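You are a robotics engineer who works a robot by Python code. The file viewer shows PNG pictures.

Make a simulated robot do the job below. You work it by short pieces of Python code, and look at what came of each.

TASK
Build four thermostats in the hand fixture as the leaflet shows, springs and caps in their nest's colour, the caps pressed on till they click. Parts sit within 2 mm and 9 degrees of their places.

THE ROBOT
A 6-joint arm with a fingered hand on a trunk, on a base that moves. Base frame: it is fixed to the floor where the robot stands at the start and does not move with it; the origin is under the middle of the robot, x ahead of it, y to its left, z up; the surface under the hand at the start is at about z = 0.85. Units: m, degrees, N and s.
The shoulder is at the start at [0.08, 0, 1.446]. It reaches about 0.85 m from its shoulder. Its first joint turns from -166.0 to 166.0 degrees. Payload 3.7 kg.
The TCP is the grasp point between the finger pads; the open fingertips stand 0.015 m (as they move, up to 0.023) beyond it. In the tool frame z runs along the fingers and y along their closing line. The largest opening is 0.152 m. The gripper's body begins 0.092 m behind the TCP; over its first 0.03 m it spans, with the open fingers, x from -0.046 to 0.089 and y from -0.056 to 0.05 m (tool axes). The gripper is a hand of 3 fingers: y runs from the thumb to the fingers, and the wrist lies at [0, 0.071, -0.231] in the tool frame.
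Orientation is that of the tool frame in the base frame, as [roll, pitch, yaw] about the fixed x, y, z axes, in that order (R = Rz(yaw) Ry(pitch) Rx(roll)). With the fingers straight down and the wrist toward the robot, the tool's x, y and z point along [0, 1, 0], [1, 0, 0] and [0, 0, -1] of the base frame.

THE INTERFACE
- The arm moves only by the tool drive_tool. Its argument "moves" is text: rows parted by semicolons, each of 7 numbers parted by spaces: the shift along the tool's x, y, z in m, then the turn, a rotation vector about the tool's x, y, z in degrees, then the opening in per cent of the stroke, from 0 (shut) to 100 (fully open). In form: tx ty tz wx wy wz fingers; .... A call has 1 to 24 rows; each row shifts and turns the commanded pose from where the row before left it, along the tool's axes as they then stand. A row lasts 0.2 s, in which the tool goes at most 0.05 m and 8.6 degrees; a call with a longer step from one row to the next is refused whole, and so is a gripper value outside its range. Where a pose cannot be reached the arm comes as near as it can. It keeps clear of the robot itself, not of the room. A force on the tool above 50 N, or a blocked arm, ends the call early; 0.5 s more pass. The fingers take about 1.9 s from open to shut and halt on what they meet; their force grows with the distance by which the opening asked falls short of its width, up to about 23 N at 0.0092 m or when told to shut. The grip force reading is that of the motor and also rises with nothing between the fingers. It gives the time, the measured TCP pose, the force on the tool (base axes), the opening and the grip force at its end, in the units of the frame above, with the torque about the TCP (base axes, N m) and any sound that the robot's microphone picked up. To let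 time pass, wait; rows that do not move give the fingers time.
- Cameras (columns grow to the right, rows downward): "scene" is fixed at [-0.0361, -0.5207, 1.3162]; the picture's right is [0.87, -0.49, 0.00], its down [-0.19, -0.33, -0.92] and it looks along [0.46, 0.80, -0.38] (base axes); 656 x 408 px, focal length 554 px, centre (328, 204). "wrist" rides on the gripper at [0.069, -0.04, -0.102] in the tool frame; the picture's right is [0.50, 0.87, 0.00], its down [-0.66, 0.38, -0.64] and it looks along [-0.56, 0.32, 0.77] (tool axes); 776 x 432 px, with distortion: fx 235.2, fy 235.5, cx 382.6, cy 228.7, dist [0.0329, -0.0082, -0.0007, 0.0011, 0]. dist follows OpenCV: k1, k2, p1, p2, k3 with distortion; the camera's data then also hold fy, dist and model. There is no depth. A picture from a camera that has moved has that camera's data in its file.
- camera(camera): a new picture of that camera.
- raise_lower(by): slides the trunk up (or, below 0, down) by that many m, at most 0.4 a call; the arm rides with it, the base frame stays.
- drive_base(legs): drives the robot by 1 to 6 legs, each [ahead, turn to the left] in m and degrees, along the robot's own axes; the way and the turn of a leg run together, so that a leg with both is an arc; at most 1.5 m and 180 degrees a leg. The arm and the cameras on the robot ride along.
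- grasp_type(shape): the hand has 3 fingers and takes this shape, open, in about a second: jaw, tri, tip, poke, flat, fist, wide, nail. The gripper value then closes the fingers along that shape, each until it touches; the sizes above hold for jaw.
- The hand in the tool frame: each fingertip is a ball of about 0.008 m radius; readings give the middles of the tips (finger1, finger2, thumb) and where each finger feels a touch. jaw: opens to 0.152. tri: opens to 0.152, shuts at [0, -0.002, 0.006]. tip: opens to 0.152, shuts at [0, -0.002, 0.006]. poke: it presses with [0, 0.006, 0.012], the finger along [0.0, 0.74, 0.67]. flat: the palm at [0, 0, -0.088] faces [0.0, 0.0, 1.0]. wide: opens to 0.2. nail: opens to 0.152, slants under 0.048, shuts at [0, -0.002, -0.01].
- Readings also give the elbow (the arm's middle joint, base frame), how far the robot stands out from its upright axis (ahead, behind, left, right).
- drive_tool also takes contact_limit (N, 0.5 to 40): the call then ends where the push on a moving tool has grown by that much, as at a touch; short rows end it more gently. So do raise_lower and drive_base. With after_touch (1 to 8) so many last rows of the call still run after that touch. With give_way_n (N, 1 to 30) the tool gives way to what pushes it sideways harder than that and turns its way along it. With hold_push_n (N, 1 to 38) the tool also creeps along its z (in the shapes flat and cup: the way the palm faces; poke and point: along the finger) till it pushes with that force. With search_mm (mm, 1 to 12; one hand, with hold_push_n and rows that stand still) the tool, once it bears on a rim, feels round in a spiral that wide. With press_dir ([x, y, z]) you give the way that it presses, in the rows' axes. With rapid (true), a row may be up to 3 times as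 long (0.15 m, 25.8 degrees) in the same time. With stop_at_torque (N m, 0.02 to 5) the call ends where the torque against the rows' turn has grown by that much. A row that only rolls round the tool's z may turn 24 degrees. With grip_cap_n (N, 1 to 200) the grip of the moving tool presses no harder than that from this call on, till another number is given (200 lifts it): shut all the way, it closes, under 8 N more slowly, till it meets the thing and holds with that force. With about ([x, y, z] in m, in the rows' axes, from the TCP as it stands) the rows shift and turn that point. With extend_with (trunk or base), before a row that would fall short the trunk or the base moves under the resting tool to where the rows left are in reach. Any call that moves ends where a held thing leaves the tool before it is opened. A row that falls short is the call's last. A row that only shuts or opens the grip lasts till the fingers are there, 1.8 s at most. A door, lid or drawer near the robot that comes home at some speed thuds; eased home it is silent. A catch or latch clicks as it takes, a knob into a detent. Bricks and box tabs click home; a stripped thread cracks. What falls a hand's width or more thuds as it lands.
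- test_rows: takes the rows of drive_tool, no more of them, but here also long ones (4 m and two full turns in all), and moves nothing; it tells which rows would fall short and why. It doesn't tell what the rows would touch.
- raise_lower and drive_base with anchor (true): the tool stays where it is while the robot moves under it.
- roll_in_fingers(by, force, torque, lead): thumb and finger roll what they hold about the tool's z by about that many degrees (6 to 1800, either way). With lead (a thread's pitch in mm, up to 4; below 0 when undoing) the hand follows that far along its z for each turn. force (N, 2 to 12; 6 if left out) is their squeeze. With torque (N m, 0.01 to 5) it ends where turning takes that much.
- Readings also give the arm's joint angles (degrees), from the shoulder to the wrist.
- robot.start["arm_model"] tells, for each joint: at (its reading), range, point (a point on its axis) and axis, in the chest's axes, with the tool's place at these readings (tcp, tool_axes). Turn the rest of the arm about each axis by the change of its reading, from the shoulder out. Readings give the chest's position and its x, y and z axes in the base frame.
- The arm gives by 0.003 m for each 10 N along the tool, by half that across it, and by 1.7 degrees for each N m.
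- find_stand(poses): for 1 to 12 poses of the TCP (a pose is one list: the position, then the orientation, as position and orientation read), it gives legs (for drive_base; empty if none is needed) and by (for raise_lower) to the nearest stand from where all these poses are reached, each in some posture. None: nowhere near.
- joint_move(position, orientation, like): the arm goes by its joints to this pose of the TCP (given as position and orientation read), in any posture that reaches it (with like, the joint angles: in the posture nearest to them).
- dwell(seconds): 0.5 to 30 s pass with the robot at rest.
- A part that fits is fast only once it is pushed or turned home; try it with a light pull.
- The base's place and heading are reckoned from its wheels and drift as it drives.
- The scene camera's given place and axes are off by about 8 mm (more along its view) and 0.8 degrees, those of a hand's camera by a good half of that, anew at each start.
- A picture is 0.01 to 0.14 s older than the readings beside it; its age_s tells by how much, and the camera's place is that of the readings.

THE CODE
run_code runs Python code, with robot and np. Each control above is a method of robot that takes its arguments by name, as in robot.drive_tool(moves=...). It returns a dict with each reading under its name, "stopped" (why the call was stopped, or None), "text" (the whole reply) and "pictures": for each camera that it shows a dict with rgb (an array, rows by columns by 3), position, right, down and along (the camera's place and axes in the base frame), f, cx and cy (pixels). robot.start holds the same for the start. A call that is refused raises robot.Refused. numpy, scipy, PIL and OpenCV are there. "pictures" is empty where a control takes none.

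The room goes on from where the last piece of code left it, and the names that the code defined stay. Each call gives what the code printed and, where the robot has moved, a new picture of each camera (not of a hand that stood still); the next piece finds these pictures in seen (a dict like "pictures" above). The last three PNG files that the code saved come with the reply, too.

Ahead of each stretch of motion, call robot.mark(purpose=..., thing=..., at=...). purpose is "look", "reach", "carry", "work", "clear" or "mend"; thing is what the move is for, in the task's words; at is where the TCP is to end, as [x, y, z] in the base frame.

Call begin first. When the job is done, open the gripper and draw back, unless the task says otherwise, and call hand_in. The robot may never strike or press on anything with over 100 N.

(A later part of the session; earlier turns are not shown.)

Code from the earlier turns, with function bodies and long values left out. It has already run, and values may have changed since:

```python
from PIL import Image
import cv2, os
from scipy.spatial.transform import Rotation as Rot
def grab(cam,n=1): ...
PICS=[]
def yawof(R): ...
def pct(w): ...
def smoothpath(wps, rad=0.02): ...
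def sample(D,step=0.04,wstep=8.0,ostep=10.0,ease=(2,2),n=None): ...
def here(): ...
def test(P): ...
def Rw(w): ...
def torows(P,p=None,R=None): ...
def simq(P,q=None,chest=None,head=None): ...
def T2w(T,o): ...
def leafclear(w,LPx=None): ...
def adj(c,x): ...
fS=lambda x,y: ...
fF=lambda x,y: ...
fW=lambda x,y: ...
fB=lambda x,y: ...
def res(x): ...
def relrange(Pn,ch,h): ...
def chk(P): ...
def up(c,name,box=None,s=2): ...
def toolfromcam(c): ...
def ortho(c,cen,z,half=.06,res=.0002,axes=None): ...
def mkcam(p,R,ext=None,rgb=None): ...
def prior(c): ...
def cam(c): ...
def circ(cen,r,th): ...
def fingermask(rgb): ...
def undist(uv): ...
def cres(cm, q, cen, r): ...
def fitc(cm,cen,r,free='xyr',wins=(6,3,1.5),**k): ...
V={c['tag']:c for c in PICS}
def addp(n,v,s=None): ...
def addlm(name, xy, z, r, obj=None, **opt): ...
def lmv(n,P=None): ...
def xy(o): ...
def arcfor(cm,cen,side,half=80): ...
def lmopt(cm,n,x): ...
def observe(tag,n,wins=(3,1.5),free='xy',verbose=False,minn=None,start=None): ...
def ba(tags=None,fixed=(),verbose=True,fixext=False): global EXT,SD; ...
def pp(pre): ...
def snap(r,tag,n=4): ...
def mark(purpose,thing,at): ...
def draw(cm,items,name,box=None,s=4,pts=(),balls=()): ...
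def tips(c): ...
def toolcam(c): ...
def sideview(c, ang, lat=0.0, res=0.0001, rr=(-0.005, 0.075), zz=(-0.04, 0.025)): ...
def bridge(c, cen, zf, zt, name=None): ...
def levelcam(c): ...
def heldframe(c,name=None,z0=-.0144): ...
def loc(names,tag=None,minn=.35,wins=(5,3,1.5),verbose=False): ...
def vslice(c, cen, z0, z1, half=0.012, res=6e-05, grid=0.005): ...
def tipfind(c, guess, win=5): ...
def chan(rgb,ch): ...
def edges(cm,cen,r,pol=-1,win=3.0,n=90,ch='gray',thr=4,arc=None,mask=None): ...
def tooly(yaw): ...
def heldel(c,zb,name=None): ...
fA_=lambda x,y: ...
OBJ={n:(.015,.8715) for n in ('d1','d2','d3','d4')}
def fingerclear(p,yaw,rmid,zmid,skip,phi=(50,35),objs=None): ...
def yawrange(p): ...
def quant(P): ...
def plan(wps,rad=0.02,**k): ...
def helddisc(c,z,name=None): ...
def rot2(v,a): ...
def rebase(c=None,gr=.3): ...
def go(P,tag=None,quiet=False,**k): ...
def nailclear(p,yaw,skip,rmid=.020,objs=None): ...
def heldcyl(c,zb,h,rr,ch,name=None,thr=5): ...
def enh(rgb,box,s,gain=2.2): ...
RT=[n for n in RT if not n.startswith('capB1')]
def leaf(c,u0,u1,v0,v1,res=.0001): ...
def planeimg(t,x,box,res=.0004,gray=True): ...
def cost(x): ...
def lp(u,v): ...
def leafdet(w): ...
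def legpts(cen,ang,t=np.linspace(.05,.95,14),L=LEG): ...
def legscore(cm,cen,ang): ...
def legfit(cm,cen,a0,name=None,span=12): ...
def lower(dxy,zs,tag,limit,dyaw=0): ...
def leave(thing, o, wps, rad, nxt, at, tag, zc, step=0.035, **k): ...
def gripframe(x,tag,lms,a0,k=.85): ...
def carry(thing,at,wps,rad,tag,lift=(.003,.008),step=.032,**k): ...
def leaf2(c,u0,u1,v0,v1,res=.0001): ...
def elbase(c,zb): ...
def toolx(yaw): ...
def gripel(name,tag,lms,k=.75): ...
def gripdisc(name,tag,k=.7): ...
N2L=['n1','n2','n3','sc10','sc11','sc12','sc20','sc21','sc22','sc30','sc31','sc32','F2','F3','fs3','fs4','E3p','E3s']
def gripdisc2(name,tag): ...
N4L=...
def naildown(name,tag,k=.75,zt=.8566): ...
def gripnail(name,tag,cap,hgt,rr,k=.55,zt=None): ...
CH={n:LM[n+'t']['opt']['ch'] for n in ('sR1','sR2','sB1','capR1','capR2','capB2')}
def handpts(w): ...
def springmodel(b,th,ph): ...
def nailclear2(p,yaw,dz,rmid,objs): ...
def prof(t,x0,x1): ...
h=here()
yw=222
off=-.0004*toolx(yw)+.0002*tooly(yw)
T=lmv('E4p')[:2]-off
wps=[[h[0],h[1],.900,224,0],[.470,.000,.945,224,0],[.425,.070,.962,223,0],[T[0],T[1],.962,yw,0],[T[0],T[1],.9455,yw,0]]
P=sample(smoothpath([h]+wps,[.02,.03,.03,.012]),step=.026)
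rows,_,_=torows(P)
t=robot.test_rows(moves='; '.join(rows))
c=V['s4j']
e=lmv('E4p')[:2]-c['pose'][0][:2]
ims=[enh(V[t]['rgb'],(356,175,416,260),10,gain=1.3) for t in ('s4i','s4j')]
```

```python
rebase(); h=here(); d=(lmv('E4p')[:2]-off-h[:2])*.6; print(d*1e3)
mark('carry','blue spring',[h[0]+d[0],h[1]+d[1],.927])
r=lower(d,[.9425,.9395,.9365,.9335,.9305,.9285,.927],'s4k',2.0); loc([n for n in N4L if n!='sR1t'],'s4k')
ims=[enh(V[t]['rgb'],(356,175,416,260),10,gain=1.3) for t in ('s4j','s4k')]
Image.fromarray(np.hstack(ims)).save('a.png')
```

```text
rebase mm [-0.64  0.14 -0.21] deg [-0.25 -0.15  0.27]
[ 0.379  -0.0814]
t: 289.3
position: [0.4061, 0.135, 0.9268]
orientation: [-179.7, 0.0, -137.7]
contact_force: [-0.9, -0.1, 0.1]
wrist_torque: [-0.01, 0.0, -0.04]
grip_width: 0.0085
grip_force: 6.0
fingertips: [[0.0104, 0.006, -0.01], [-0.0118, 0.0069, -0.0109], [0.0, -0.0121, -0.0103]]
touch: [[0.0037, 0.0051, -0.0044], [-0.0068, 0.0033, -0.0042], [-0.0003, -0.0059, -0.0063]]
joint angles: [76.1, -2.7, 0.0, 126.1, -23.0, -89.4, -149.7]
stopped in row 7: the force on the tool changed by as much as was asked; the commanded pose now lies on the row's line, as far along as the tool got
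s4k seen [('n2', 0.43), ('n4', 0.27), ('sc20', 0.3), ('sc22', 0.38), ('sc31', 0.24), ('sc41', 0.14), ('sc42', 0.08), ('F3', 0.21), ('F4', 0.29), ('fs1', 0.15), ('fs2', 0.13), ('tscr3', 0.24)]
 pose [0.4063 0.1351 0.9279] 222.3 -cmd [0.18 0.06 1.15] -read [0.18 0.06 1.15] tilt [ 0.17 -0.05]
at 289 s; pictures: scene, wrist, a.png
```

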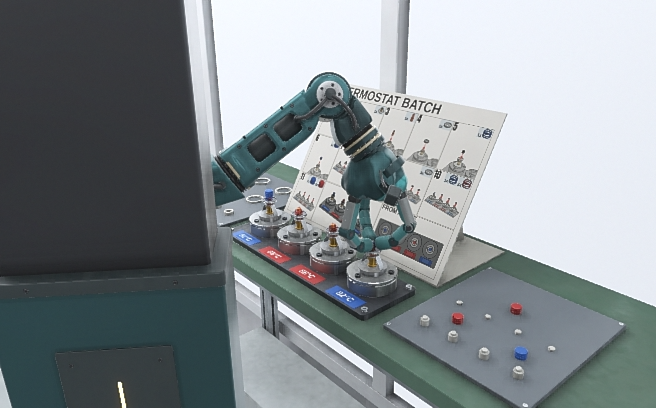

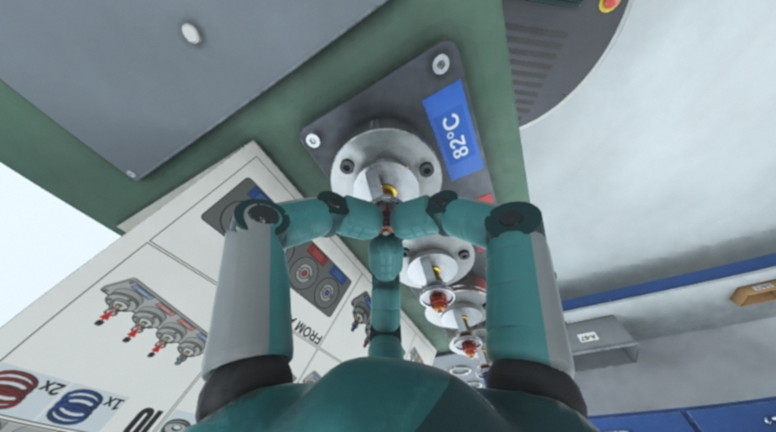

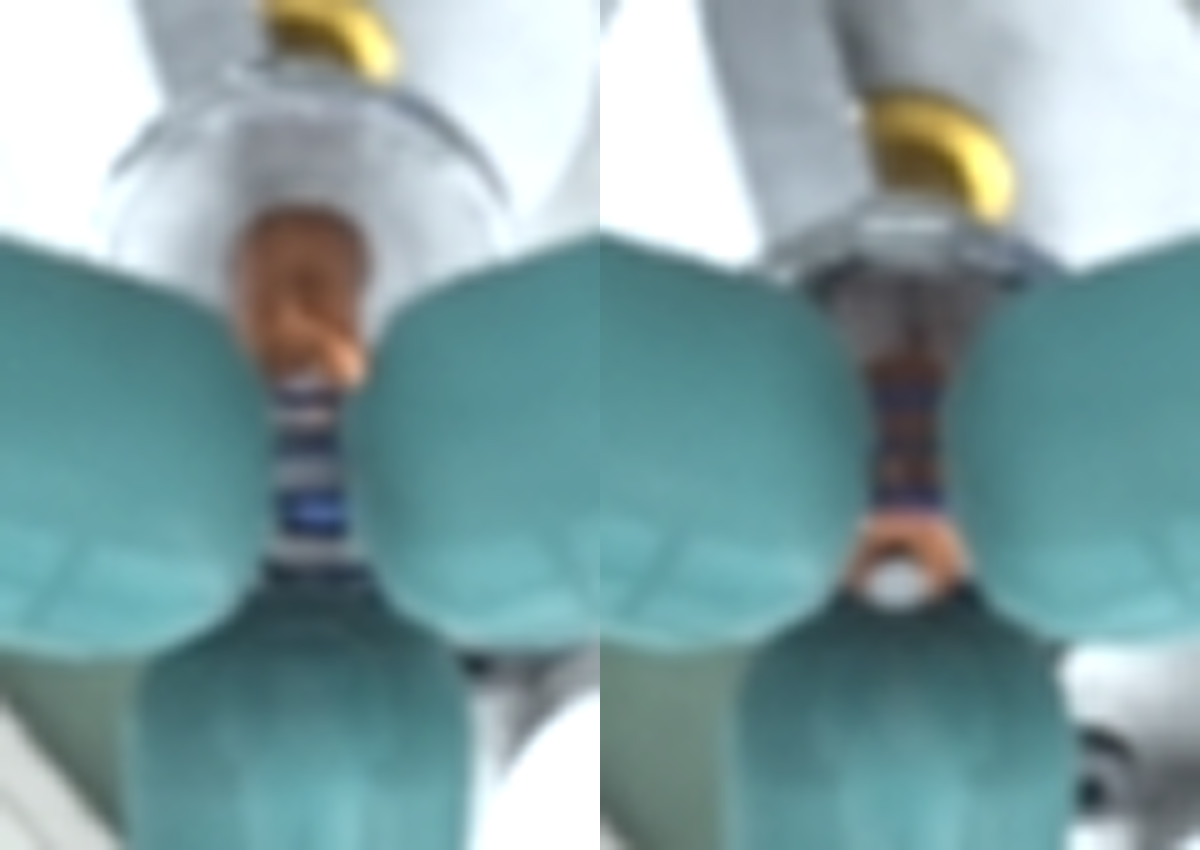

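```python
print(OBJ)
for n in ('capR2','capR1','capB2'):
    print(n,xy(n),lmv(n+'t'))
    print([(y,round(nailclear(xy(n),y,n)[0]*1e3,1),nailclear(xy(n),y,n)[1][:5],round(leafclear(np.r_[xy(n),.857,y,17]),3)) for y in range(190,236,5)])
print(CH)
for t in [c['tag'] for c in PICS if c['tag'].startswith(('c1','cap','k1'))]:
    r=V[t]['r']; print(t,V[t]['pose'][0].round(4),r['position'],r['grip_width'],r['grip_force'],r.get('touch'))
```

```text
{'capR1': (0.0078, 0.8688), 'capR2': (0.0078, 0.8688), 'capB2': (0.0078, 0.8688), 'd4peg': (0.007, 0.8705), 'sB2peg': (0.0037, 0.864), 'd3peg': (0.007, 0.8705), 'd2peg': (0.007, 0.8705), 'd1peg': (0.007, 0.8705), 'sR2peg': (0.0037, 0.864), 'sR1peg': (0.0037, 0.864), 'sB1peg': (0.0037, 0.864)}
capR2 [ 0.4552 -0.0123] [ 0.4552 -0.0123  0.8685  0.0078]
[(190, -7.0, 'd1peg', np.float64(0.047)), (195, -6.1, 'd1peg', np.float64(0.044)), (200, -3.6, 'd1peg', np.float64(0.042)), (205, -0.4, 'd1peg', np.float64(0.04)), (210, 3.1, 'd1peg', np.float64(0.039)), (215, 6.5, 'sR1pe', np.float64(0.039)), (220, 6.4, 'd2peg', np.float64(0.04)), (225, 3.0, 'd2peg', np.float64(0.042)), (230, -0.5, 'd2peg', np.float64(0.044)), (235, -3.8, 'd2peg', np.float64(0.047))]
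capR1 [ 0.5463 -0.0374] [ 0.5463 -0.0374  0.8685  0.0078]
[(190, 0.9, 'sB1pe', np.float64(0.054)), (195, 0.2, 'sB1pe', np.float64(0.058)), (200, 0.1, 'sB1pe', np.float64(0.063)), (205, 0.9, 'sB1pe', np.float64(0.068)), (210, 2.6, 'sB1pe', np.float64(0.074)), (215, 5.0, 'sB1pe', np.float64(0.072)), (220, 7.9, 'sB1pe', np.float64(0.068)), (225, 11.1, 'sB1pe', np.float64(0.064)), (230, 13.0, 'sB2pe', np.float64(0.061)), (235, 10.0, 'sB2pe', np.float64(0.058))]
capB2 [ 0.4711 -0.1149] [ 0.4711 -0.1149  0.8685  0.0078]
[(190, -5.9, 'd3peg', np.float64(0.148)), (195, -3.3, 'd3peg', np.float64(0.144)), (200, -0.0, 'd3peg', np.float64(0.14)), (205, 3.5, 'd3peg', np.float64(0.137)), (210, 5.6, 'sB2pe', np.float64(0.134)), (215, 5.8, 'd4peg', np.float64(0.132)), (220, 2.8, 'd4peg', np.float64(0.13)), (225, -0.4, 'd4peg', np.float64(0.129)), (230, -3.5, 'd4peg', np.float64(0.128)), (235, -6.4, 'd4peg', np.float64(0.128))]
{'sR1': 'red', 'sR2': 'red', 'sB1': 'blue', 'capR1': 'red', 'capR2': 'red', 'capB2': 'blue'}
c1a [ 0.5942 -0.0284  0.8671] [0.593, -0.0287, 0.8675] 0.0247 0.1 None
c1b [ 0.592  -0.0293  0.8575] [0.5911, -0.0288, 0.8577] 0.013 7.2 [[0.0072, 0.0036, -0.0103], [-0.006, 0.0038, -0.0093], [-0.0002, -0.0076, -0.0112]]
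Traceback (most recent call last):
  File "code172", line 7, in <module>
    r=V[t]['r']; print(t,V[t]['pose'][0].round(4),r['position'],r['grip_width'],r['grip_force'],r.get('touch'))
                         ~~~~^^^^^^^^
KeyError: 'pose'
at 289 s; pictures: none, as the robot has not moved
```

```python
rebase(); h=here(); C=xy('capR2'); yw=217.5
wps=[[h[0],h[1],.960,h[3],17],[.430,.060,.958,220,17],[C[0],C[1],.915,yw,17],[C[0],C[1],.8695,yw,17]]
r=leave('blue spring',17,wps,[.012,.035,.025],'red cap',[C[0],C[1],.8572],'c2a',.958)
loc(RT,'c2a'); c=V['c2a']; print('part-TCP',((xy('capR2')-c['pose'][0][:2])*1e3).round(2))
s,_=grab('scene',8); up(s,'a.png',(240,175,420,300),8); up(c,'b.png',(320,150,450,280),7)
```

```text
rebase mm [0.18 0.06 1.15] deg [-0.05 -0.17  0.22]
rows 9 ik err 0.0 q min [  76.   -2.   96.  -23.  -96. -161.] max [  97.   12.  130.  -13.  -69. -151.] leaf 0.045
t 290.5 [0.4062, 0.1349, 0.9269] F [0.1, 0.5, 1.2] w 0.0245 0.1 stopped None
t: 292.7
position: [0.4556, -0.0147, 0.8683]
orientation: [180.0, 0.3, -142.5]
contact_force: [-0.5, 0.5, 0.5]
wrist_torque: [0.0, 0.0, 0.01]
grip_width: 0.0251
grip_force: 0.0
fingertips: [[0.0183, 0.0106, -0.0093], [-0.0173, 0.011, -0.0094], [0.0009, -0.0219, -0.0091]]
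joint angles: [97.9, 11.2, 0.0, 95.2, -13.6, -68.7, -159.1]
c2a seen [('capR2t', 0.2), ('capR2b', 0.35), ('capB2t', 0.18), ('capB2b', 0.28), ('d2peg', 0.2), ('d3peg', 0.22)]
 pose [ 0.4555 -0.0137  0.8686] 217.49 -cmd [ 0.3  -1.47 -0.91] -read [-0.07  0.98  0.29] tilt [0.13 0.27]
part-TCP [-0.29  1.45]
at 293 s; pictures: scene, wrist, a.png, b.png
```

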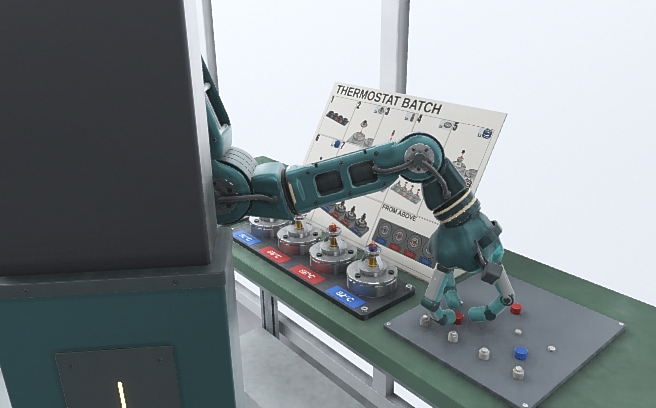

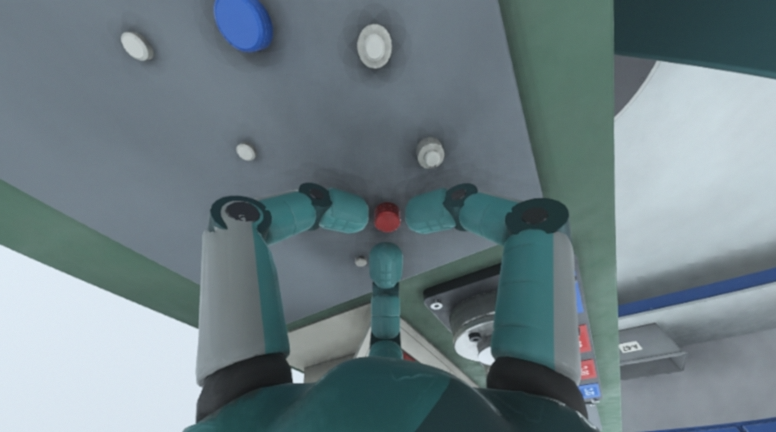

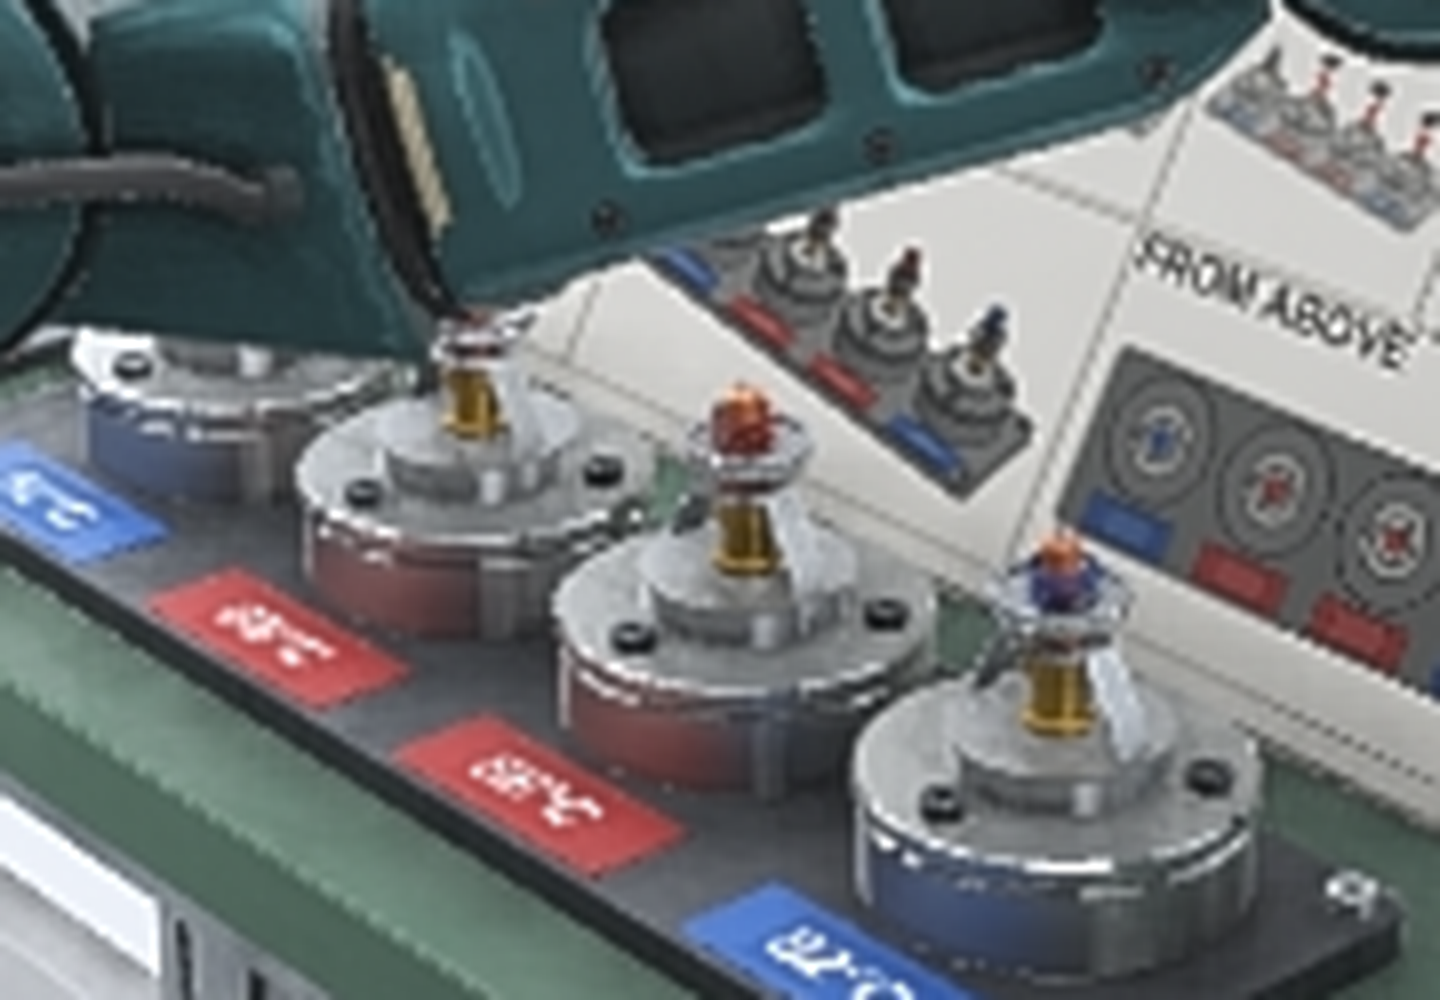

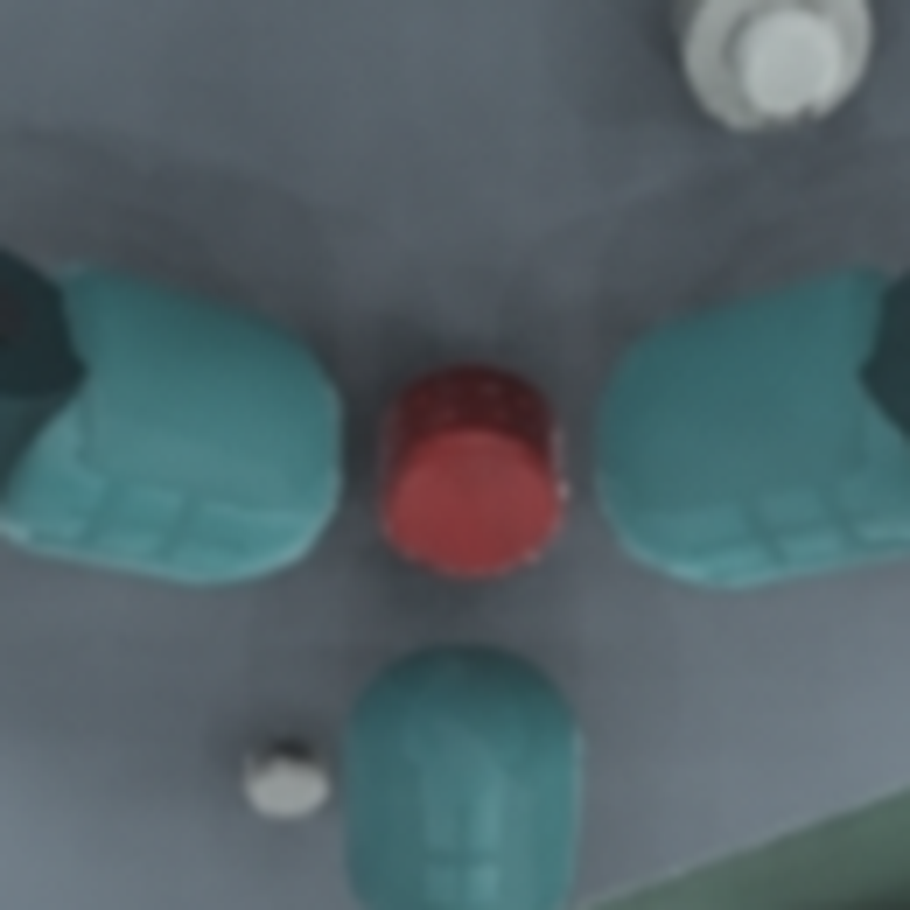

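```python
r=naildown('capR2','c2b',k=.7,zt=.8570)
```

```text
rebase mm [ 0.3  -1.47 -0.91] deg [ 0.27 -0.13 -0.01]
t: 294.1
position: [0.4548, -0.0112, 0.8584]
orientation: [-179.9, 0.3, -142.5]
contact_force: [-0.9, -0.5, -0.4]
wrist_torque: [-0.01, -0.01, -0.02]
grip_width: 0.0251
grip_force: 0.1
fingertips: [[0.0183, 0.0106, -0.0093], [-0.0173, 0.011, -0.0094], [0.0009, -0.0219, -0.0091]]
joint angles: [97.7, 10.7, 0.0, 93.8, -13.9, -66.8, -158.4]
c2b seen [('capR2t', 0.23), ('capR2b', 0.2), ('capB2t', 0.18), ('capB2b', 0.26), ('d2peg', 0.25), ('d3peg', 0.26)]
 pose [ 0.4549 -0.0122  0.8586] 217.49 -cmd [-0.42  0.53  1.56] -read [ 0.1  -0.98  0.16] tilt [0.25 0.18]
part-TCP [ 0.32 -0.08]
at 294 s; pictures: scene, wrist, a.png
```

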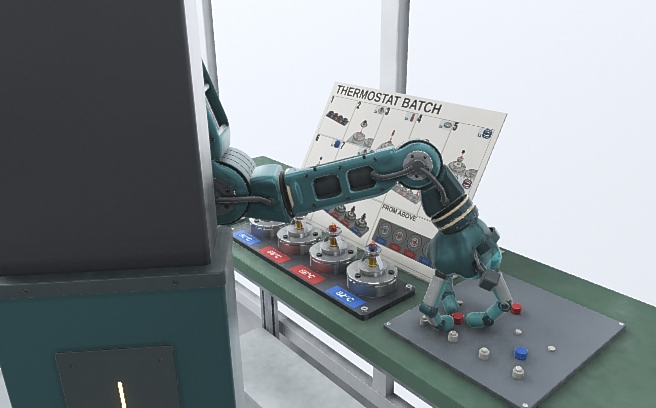

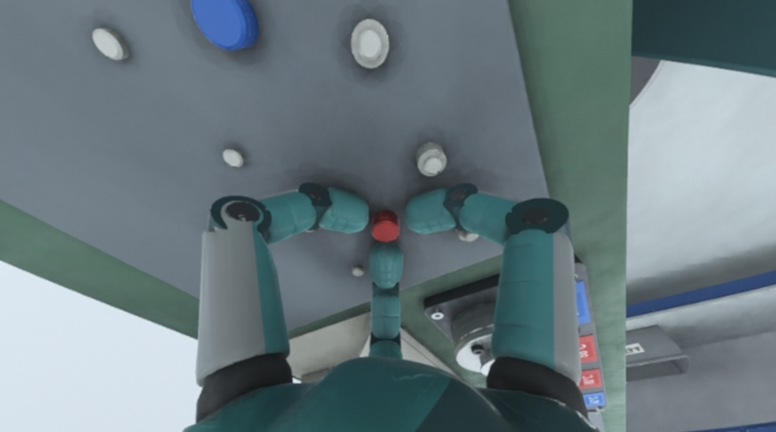

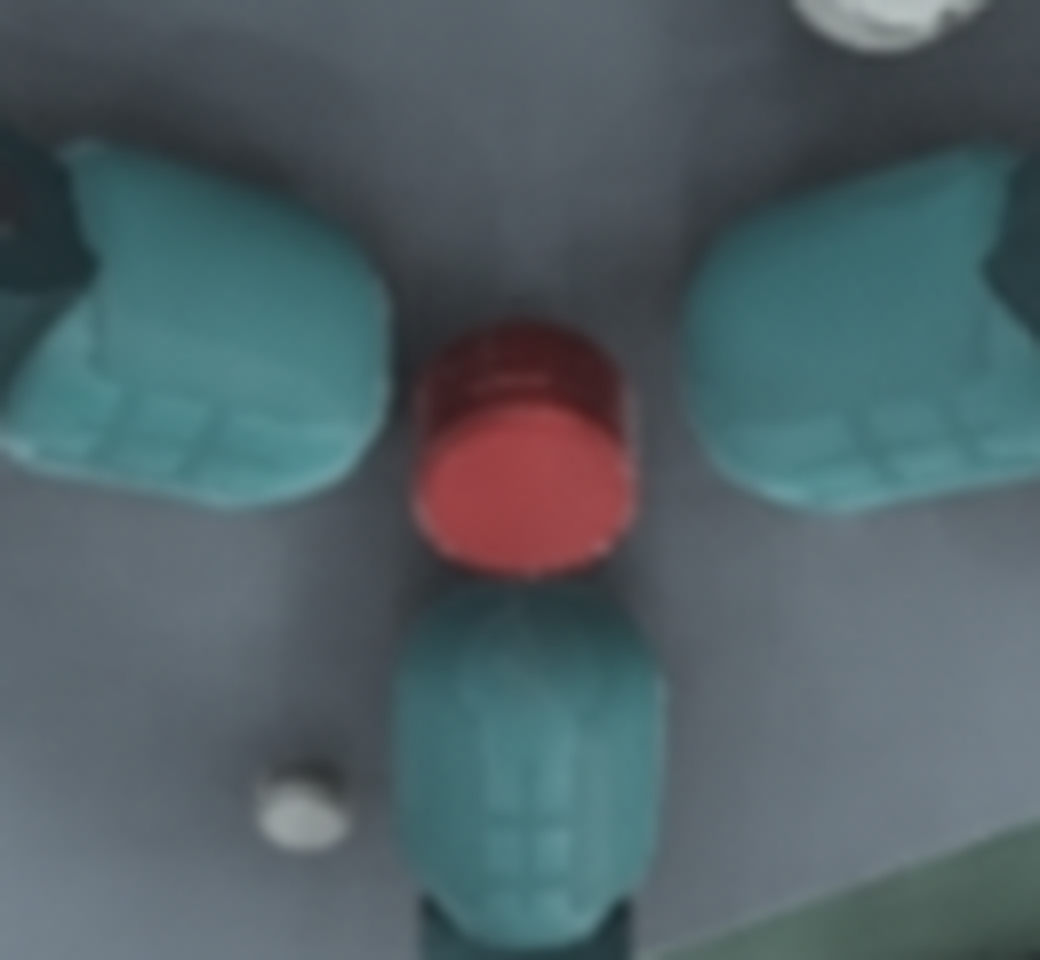

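```python
zb,x,b=gripnail('capR2','c2c',7,.0097,.0078,zt=.8566); print(zb)
```

```text
rebase mm [-0.42  0.53  1.56] deg [ 0.18 -0.25 -0.01]
t: 295.8
position: [0.4541, -0.0119, 0.8576]
orientation: [-179.8, -0.3, -142.5]
contact_force: [-0.2, 0.5, -0.2]
mean force: [-0.11, 0.02, 0.31]
wrist_torque: [-0.01, -0.06, 0.0]
grip_width: 0.0134
grip_force: 6.6
fingertips: [[0.0116, 0.0067, -0.0108], [-0.0121, 0.0072, -0.0102], [0.0002, -0.0139, -0.0115]]
touch: [[0.007, 0.003, -0.0112], [-0.006, 0.004, -0.0101], [0.0002, -0.0081, -0.0107]]
joint angles: [97.3, 10.7, 0.0, 93.5, -14.7, -66.6, -158.0]
c2c seen [('capB2t', 0.24), ('capB2b', 0.24), ('d2peg', 0.21), ('d3peg', 0.25), ('fs1', 0.16)]
 pose [ 0.4552 -0.0118  0.8572] 217.49 -cmd [-0.06  0.34  0.25] -read [ 1.1   0.14 -0.36] tilt [-0.09 -0.32]
part-TCP [ 0.02 -0.52]
c2c top [ 0.4   0.97 11.26  7.8 ] 30 0.28 foot [-0.01  0.39  1.56  7.8 ] 15 0.29
0.0015571136751229009
at 296 s; pictures: scene, wrist, b.png
```

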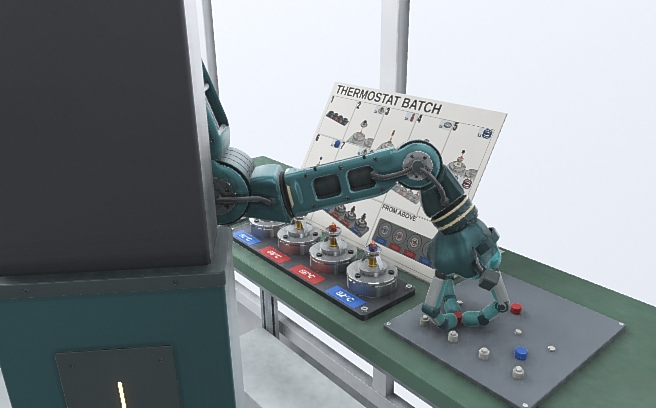

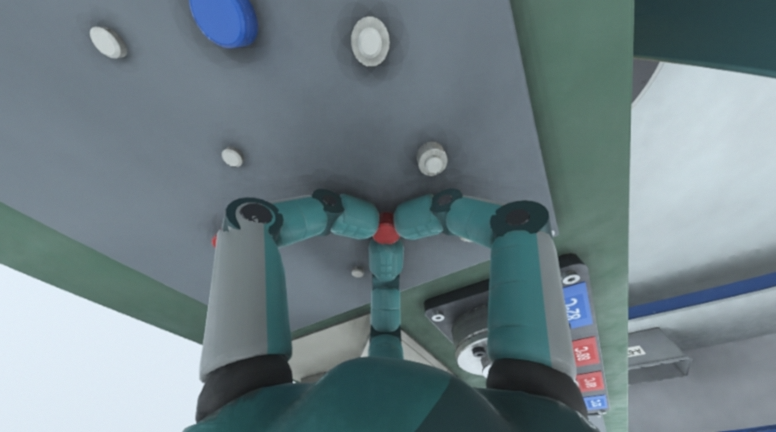

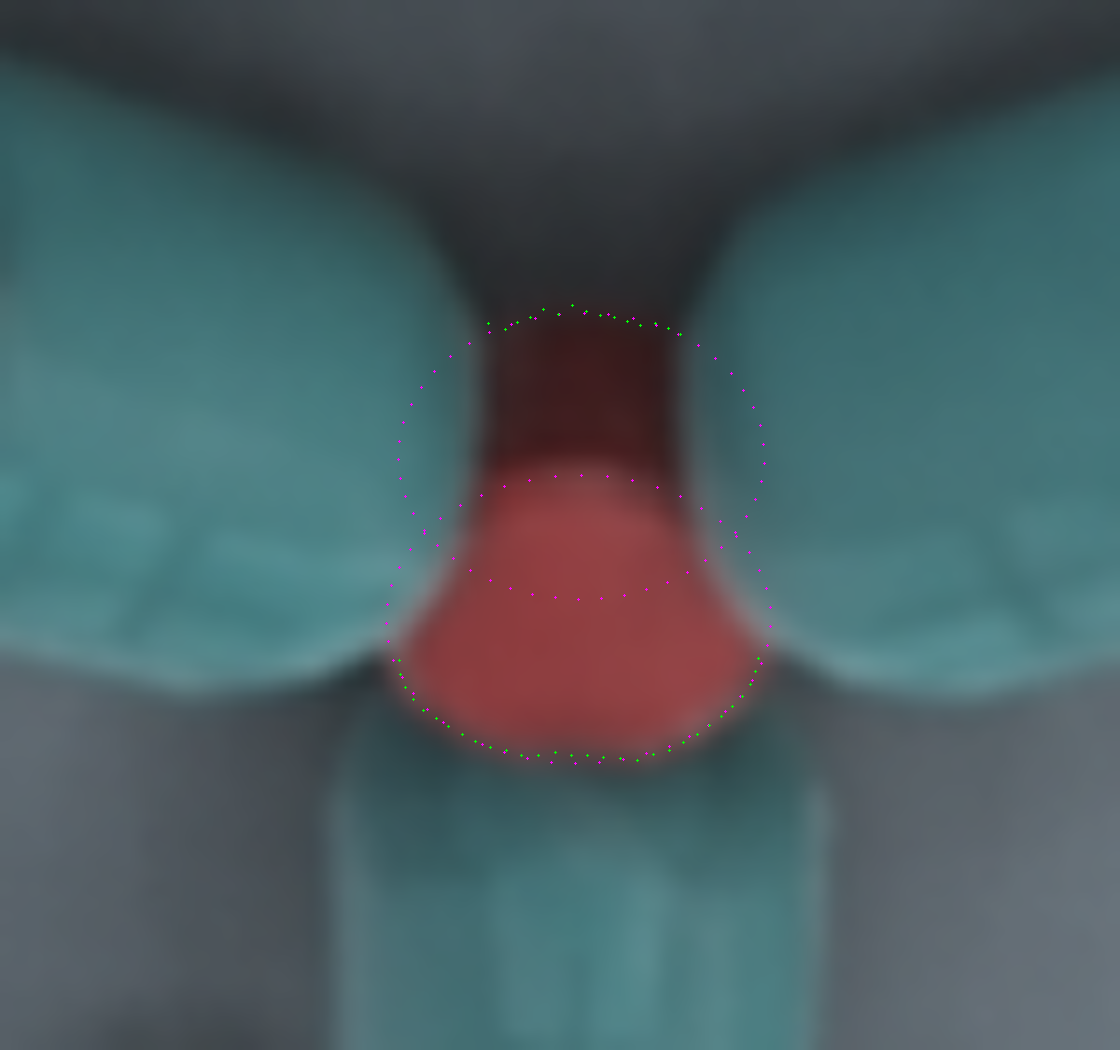

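```python
for t in [c['tag'] for c in PICS if c['tag'].startswith('c1')]+['c2c']:
    r=V[t]['r']; print(t,r['t'],r['position'],r['grip_width'],r['grip_force'],r.get('fingertips'),r.get('touch'))
ims=[]
for t in [c['tag'] for c in PICS if c['tag'].startswith('c1')][1:6]+['c2c']:
    im=enh(V[t]['rgb'],(366,195,406,255),7,gain=1.4); cv2.putText(im,t,(5,20),0,.7,(255,255,0),2); ims.append(im)
Image.fromarray(np.hstack(ims)).save('a.png')
for n in ('F2','E2p','E2s','F3','E3p','E3s'):
    try: print(n,lmv(n))
    except Exception as e: print(n,'none')
print(N2L)
for y in (226,232,238,244,250): print(y, round(leafclear(np.r_[xy('F2'),.931,y,17]),3), round(leafclear(np.r_[xy('F3'),.931,y,17]),3), round(leafclear(np.r_[xy('F4'),.931,y,17]),3))
```

```text
c1a 102.2 [0.593, -0.0287, 0.8675] 0.0247 0.1 [[0.018, 0.01, -0.0093], [-0.0175, 0.0101, -0.0099], [0.0008, -0.0215, -0.01]] None
c1b 104.4 [0.5911, -0.0288, 0.8577] 0.013 7.2 [[0.0118, 0.0068, -0.0109], [-0.0116, 0.0073, -0.01], [-0.0003, -0.014, -0.0114]] [[0.0072, 0.0036, -0.0103], [-0.006, 0.0038, -0.0093], [-0.0002, -0.0076, -0.0112]]
c1c 105.7 [0.5915, -0.0283, 0.8801] 0.0129 7.0 [[0.0118, 0.0068, -0.0109], [-0.0116, 0.0073, -0.01], [-0.0003, -0.014, -0.0114]] [[0.0069, 0.0039, -0.0107], [-0.0061, 0.0039, -0.0098], [0.0008, -0.008, -0.0114]]
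c1d 109.8 [0.3562, 0.4187, 0.9394] 0.0128 7.1 [[0.0118, 0.0068, -0.0109], [-0.0119, 0.0062, -0.0109], [-0.0003, -0.014, -0.0114]] [[0.0073, 0.0038, -0.0101], [-0.0064, 0.0033, -0.0105], [-0.0003, -0.0081, -0.0099]]
c1e 112.1 [0.3536, 0.4165, 0.9305] 0.0128 6.7 [[0.0118, 0.0068, -0.0109], [-0.0123, 0.0071, -0.0107], [-0.0003, -0.014, -0.0114]] [[0.0075, 0.0046, -0.0097], [-0.007, 0.0048, -0.0079], [-0.0007, -0.0076, -0.0098]]
c1f 113.8 [0.3538, 0.4176, 0.93] 0.0139 7.1 [[0.0118, 0.0068, -0.0109], [-0.0123, 0.0071, -0.0107], [-0.0003, -0.014, -0.0114]] [[0.0064, 0.0028, -0.0104], [-0.0064, 0.0045, -0.0085], [0.0005, -0.0082, -0.0085]]
c1g 115.3 [0.3537, 0.4169, 0.9318] 0.0124 7.0 [[0.0118, 0.0068, -0.0109], [-0.0116, 0.0072, -0.0105], [-0.0003, -0.014, -0.0114]] [[0.007, 0.004, -0.0101], [-0.0071, 0.0036, -0.0059], [-0.0009, -0.0076, -0.0096]]
c2c 295.8 [0.4541, -0.0119, 0.8576] 0.0134 6.6 [[0.0116, 0.0067, -0.0108], [-0.0121, 0.0072, -0.0102], [0.0002, -0.0139, -0.0115]] [[0.007, 0.003, -0.0112], [-0.006, 0.004, -0.0101], [0.0002, -0.0081, -0.0107]]
F2 [0.3722 0.3226 0.8954 0.0234]
E2p [0.3721 0.3226 0.938  0.0016]
E2s [0.3721 0.3226 0.921  0.006 ]
F3 [0.3898 0.229  0.8954 0.0234]
E3p [0.3896 0.2291 0.938  0.0016]
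E3s [0.3896 0.229  0.921  0.006 ]
['n1', 'n2', 'n3', 'sc10', 'sc11', 'sc12', 'sc20', 'sc21', 'sc22', 'sc30', 'sc31', 'sc32', 'F2', 'F3', 'fs3', 'fs4', 'E3p']
226 0.08 0.08 0.08
232 0.076 0.076 0.077
238 0.072 0.072 0.073
244 0.069 0.069 0.069
250 0.066 0.066 0.066
at 296 s; pictures: a.png
```

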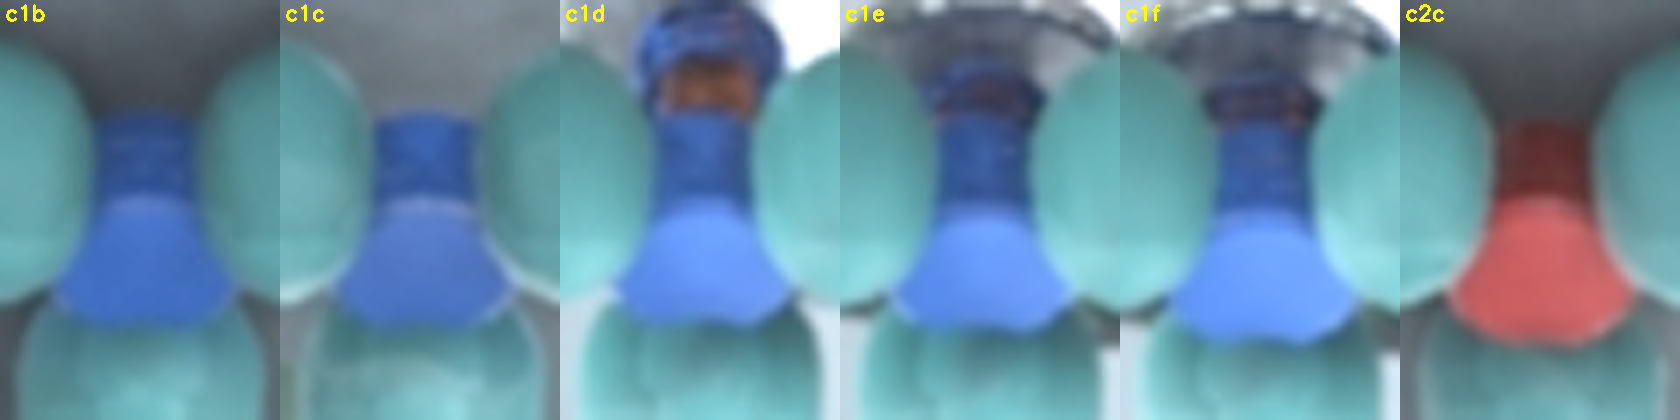

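```python
rebase(); h=here(); yw=244
offc=Rot.from_euler('z',yw-h[3],degrees=True).apply([.0002,.0006,0])[:2]
T=lmv('E2p')[:2]-offc
wps=[[h[0],h[1],.900,h[3],0],[.432,.045,.955,220,0],[.398,.170,.964,230,0],[T[0],T[1],.964,yw,0],[T[0],T[1],.9415,yw,0]]
r=carry('red cap',[T[0],T[1],.9415],wps,[.02,.035,.04,.014],'c2d',lift=(.002,.006),step=.032)
loc(N2L,'c2d'); c=V['c2d']
x,b=heldcyl(c,zb,.0097,.0078,'red','b.png'); print('pin-TCP',((lmv('E2p')[:2]-c['pose'][0][:2])*1e3).round(2))
up(c,'a.png',(330,150,440,270),8)
```

```text
rebase mm [-0.06  0.34  0.25] deg [-0.32  0.09 -0.  ]
rows 17 ik err 0.0 q min [  35.   -5.   94.  -33. -104. -161.] max [  97.   12.  137.  -14.  -67. -138.] leaf 0.046
t: 299.7
position: [0.3731, 0.3225, 0.9418]
orientation: [179.9, 0.1, -116.1]
contact_force: [-0.2, -0.4, 0.5]
wrist_torque: [0.01, -0.01, -0.03]
grip_width: 0.0134
grip_force: 7.2
fingertips: [[0.0116, 0.0067, -0.0108], [-0.0105, 0.0077, -0.0111], [-0.0006, -0.0152, -0.011]]
touch: [[0.0071, 0.0026, -0.0106], [-0.0058, 0.0038, -0.0099], [-0.0003, -0.0079, -0.011]]
joint angles: [35.4, -5.1, 0.0, 131.8, -32.9, -100.0, -137.4]
c2d seen [('n1', 0.28), ('n2', 0.33), ('n3', 0.22), ('sc21', 0.14), ('sc22', 0.22), ('sc30', 0.16), ('F2', 0.23), ('F3', 0.16), ('fs3', 0.21)]
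 pose [0.3725 0.3223 0.9416] 243.93 -cmd [0.3  0.26 0.1 ] -read [-0.6  -0.23 -0.2 ] tilt [-0.08  0.  ]
c2d top [-0.05  0.97 11.26  7.8 ] 28 0.27 foot [-0.07  0.06  1.56  7.8 ] 9 0.37
pin-TCP [-0.38  0.36]
at 300 s; pictures: scene, wrist, b.png, a.png
```

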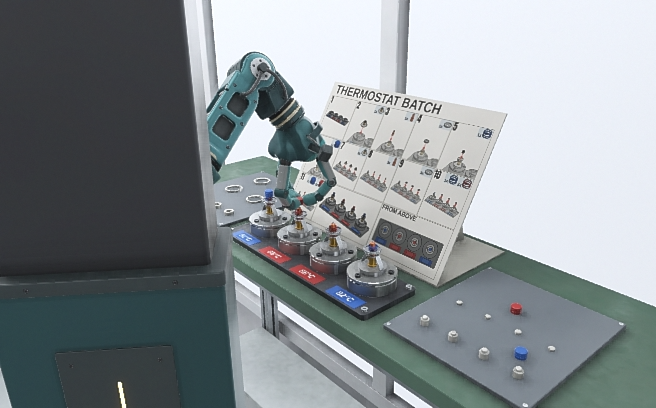

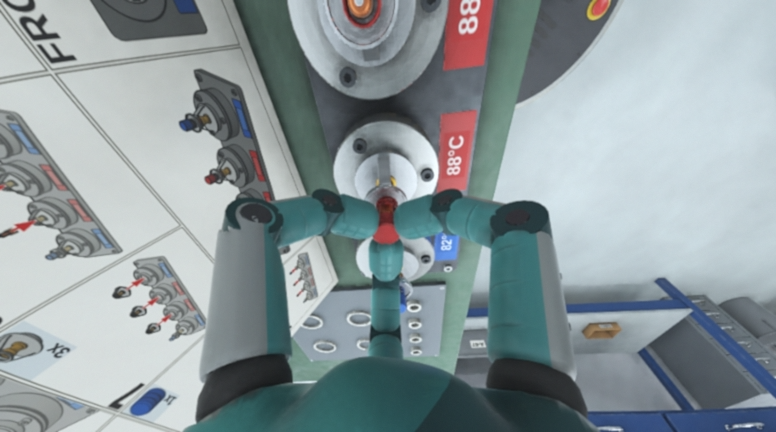

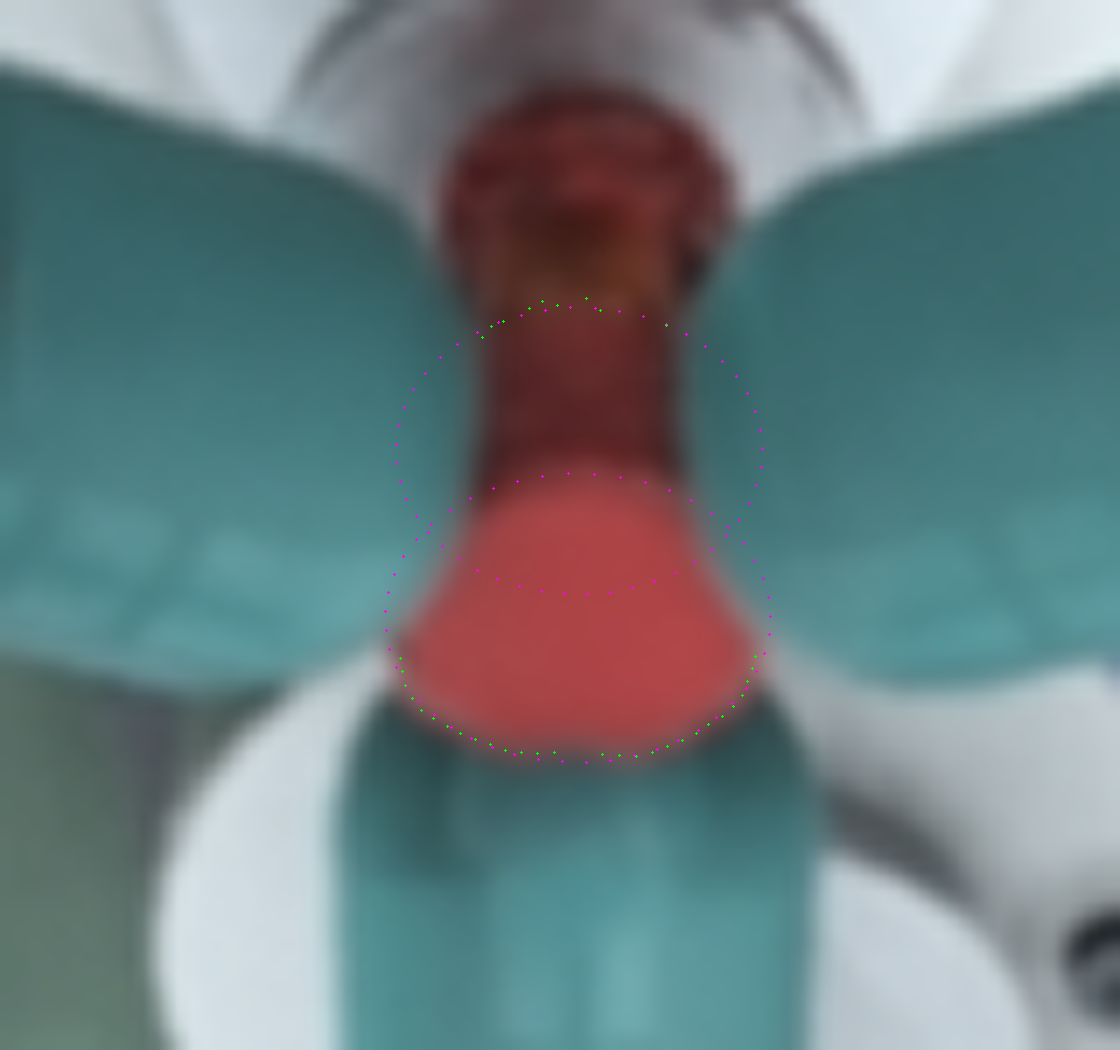

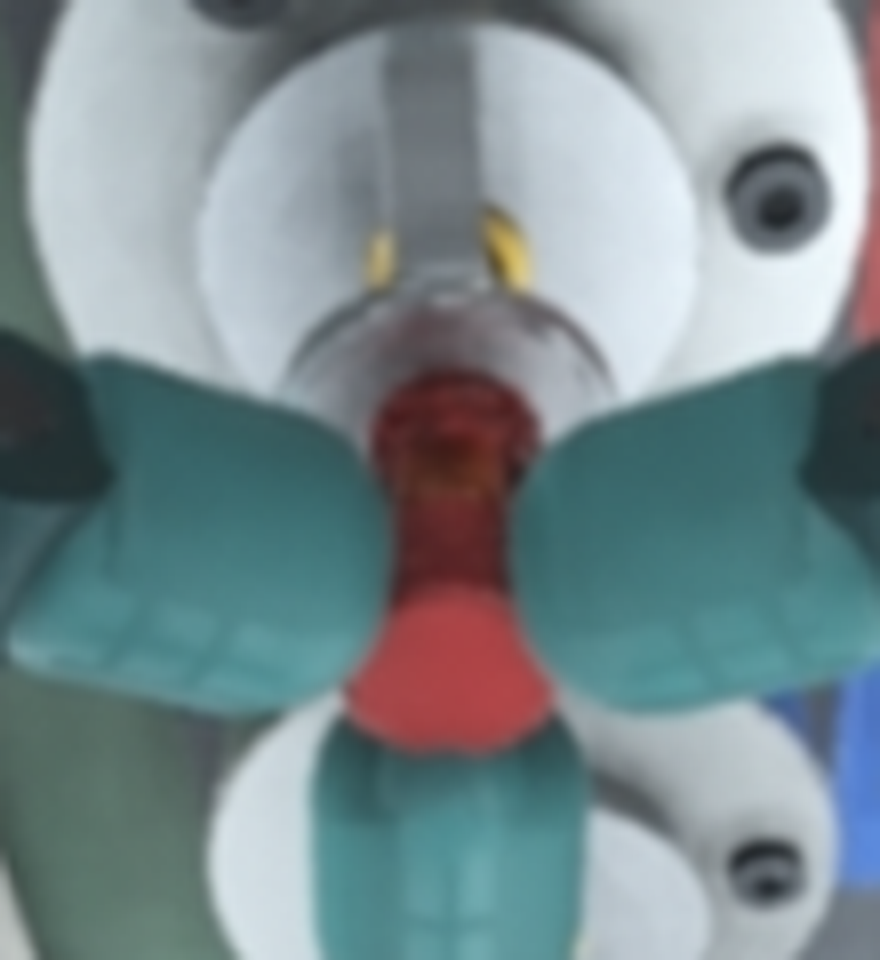

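```python
rebase(); h=here(); d=np.array([-.0002,0])
mark('work','red cap',[h[0]+d[0],h[1]+d[1],.930])
r=lower(d,[.9392,.937,.9355,.934,.9325,.931,.930,.929,.928],'c2e',4.0); loc(N2L,'c2e'); c=V['c2e']
x,b=heldcyl(c,zb,.0097,.0078,'red','b.png'); print('pin-TCP',((lmv('E2p')[:2]-c['pose'][0][:2])*1e3).round(2))
```

```text
rebase mm [0.3  0.26 0.1 ] deg [ 0.    0.08 -0.07]
t: 302.1
position: [0.3732, 0.3226, 0.9295]
orientation: [179.9, 0.1, -116.1]
contact_force: [0.6, 0.0, 1.9]
wrist_torque: [0.02, -0.01, -0.02]
grip_width: 0.0137
grip_force: 7.0
fingertips: [[0.0116, 0.0067, -0.0108], [-0.0111, 0.0075, -0.0119], [-0.001, -0.0138, -0.0111]]
touch: [[0.0065, 0.0028, -0.0116], [-0.0061, 0.0042, -0.0093], [0.0, -0.009, -0.0112]]
joint angles: [35.4, -6.1, 0.0, 129.9, -32.6, -97.5, -135.8]
heard: snap
stopped in row 9: the force on the tool changed by as much as was asked; the commanded pose now lies on the row's line, as far along as the tool got
c2e seen [('n1', 0.29), ('n2', 0.51), ('n3', 0.24), ('sc21', 0.13), ('sc22', 0.11), ('sc30', 0.2), ('F2', 0.2), ('F3', 0.18), ('fs3', 0.21)]
 pose [0.3727 0.3225 0.9295] 243.92 -cmd [-0.5  -0.06  0.02] -read [-0.5  -0.06  0.02] tilt [-0.03  0.09]
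c2e top [-0.03  1.71 11.26  7.8 ] 30 0.25 foot [0.55 0.52 1.56 7.8 ] 14 0.37
pin-TCP [-0.58  0.09]
at 302 s; pictures: scene, wrist, b.png
```

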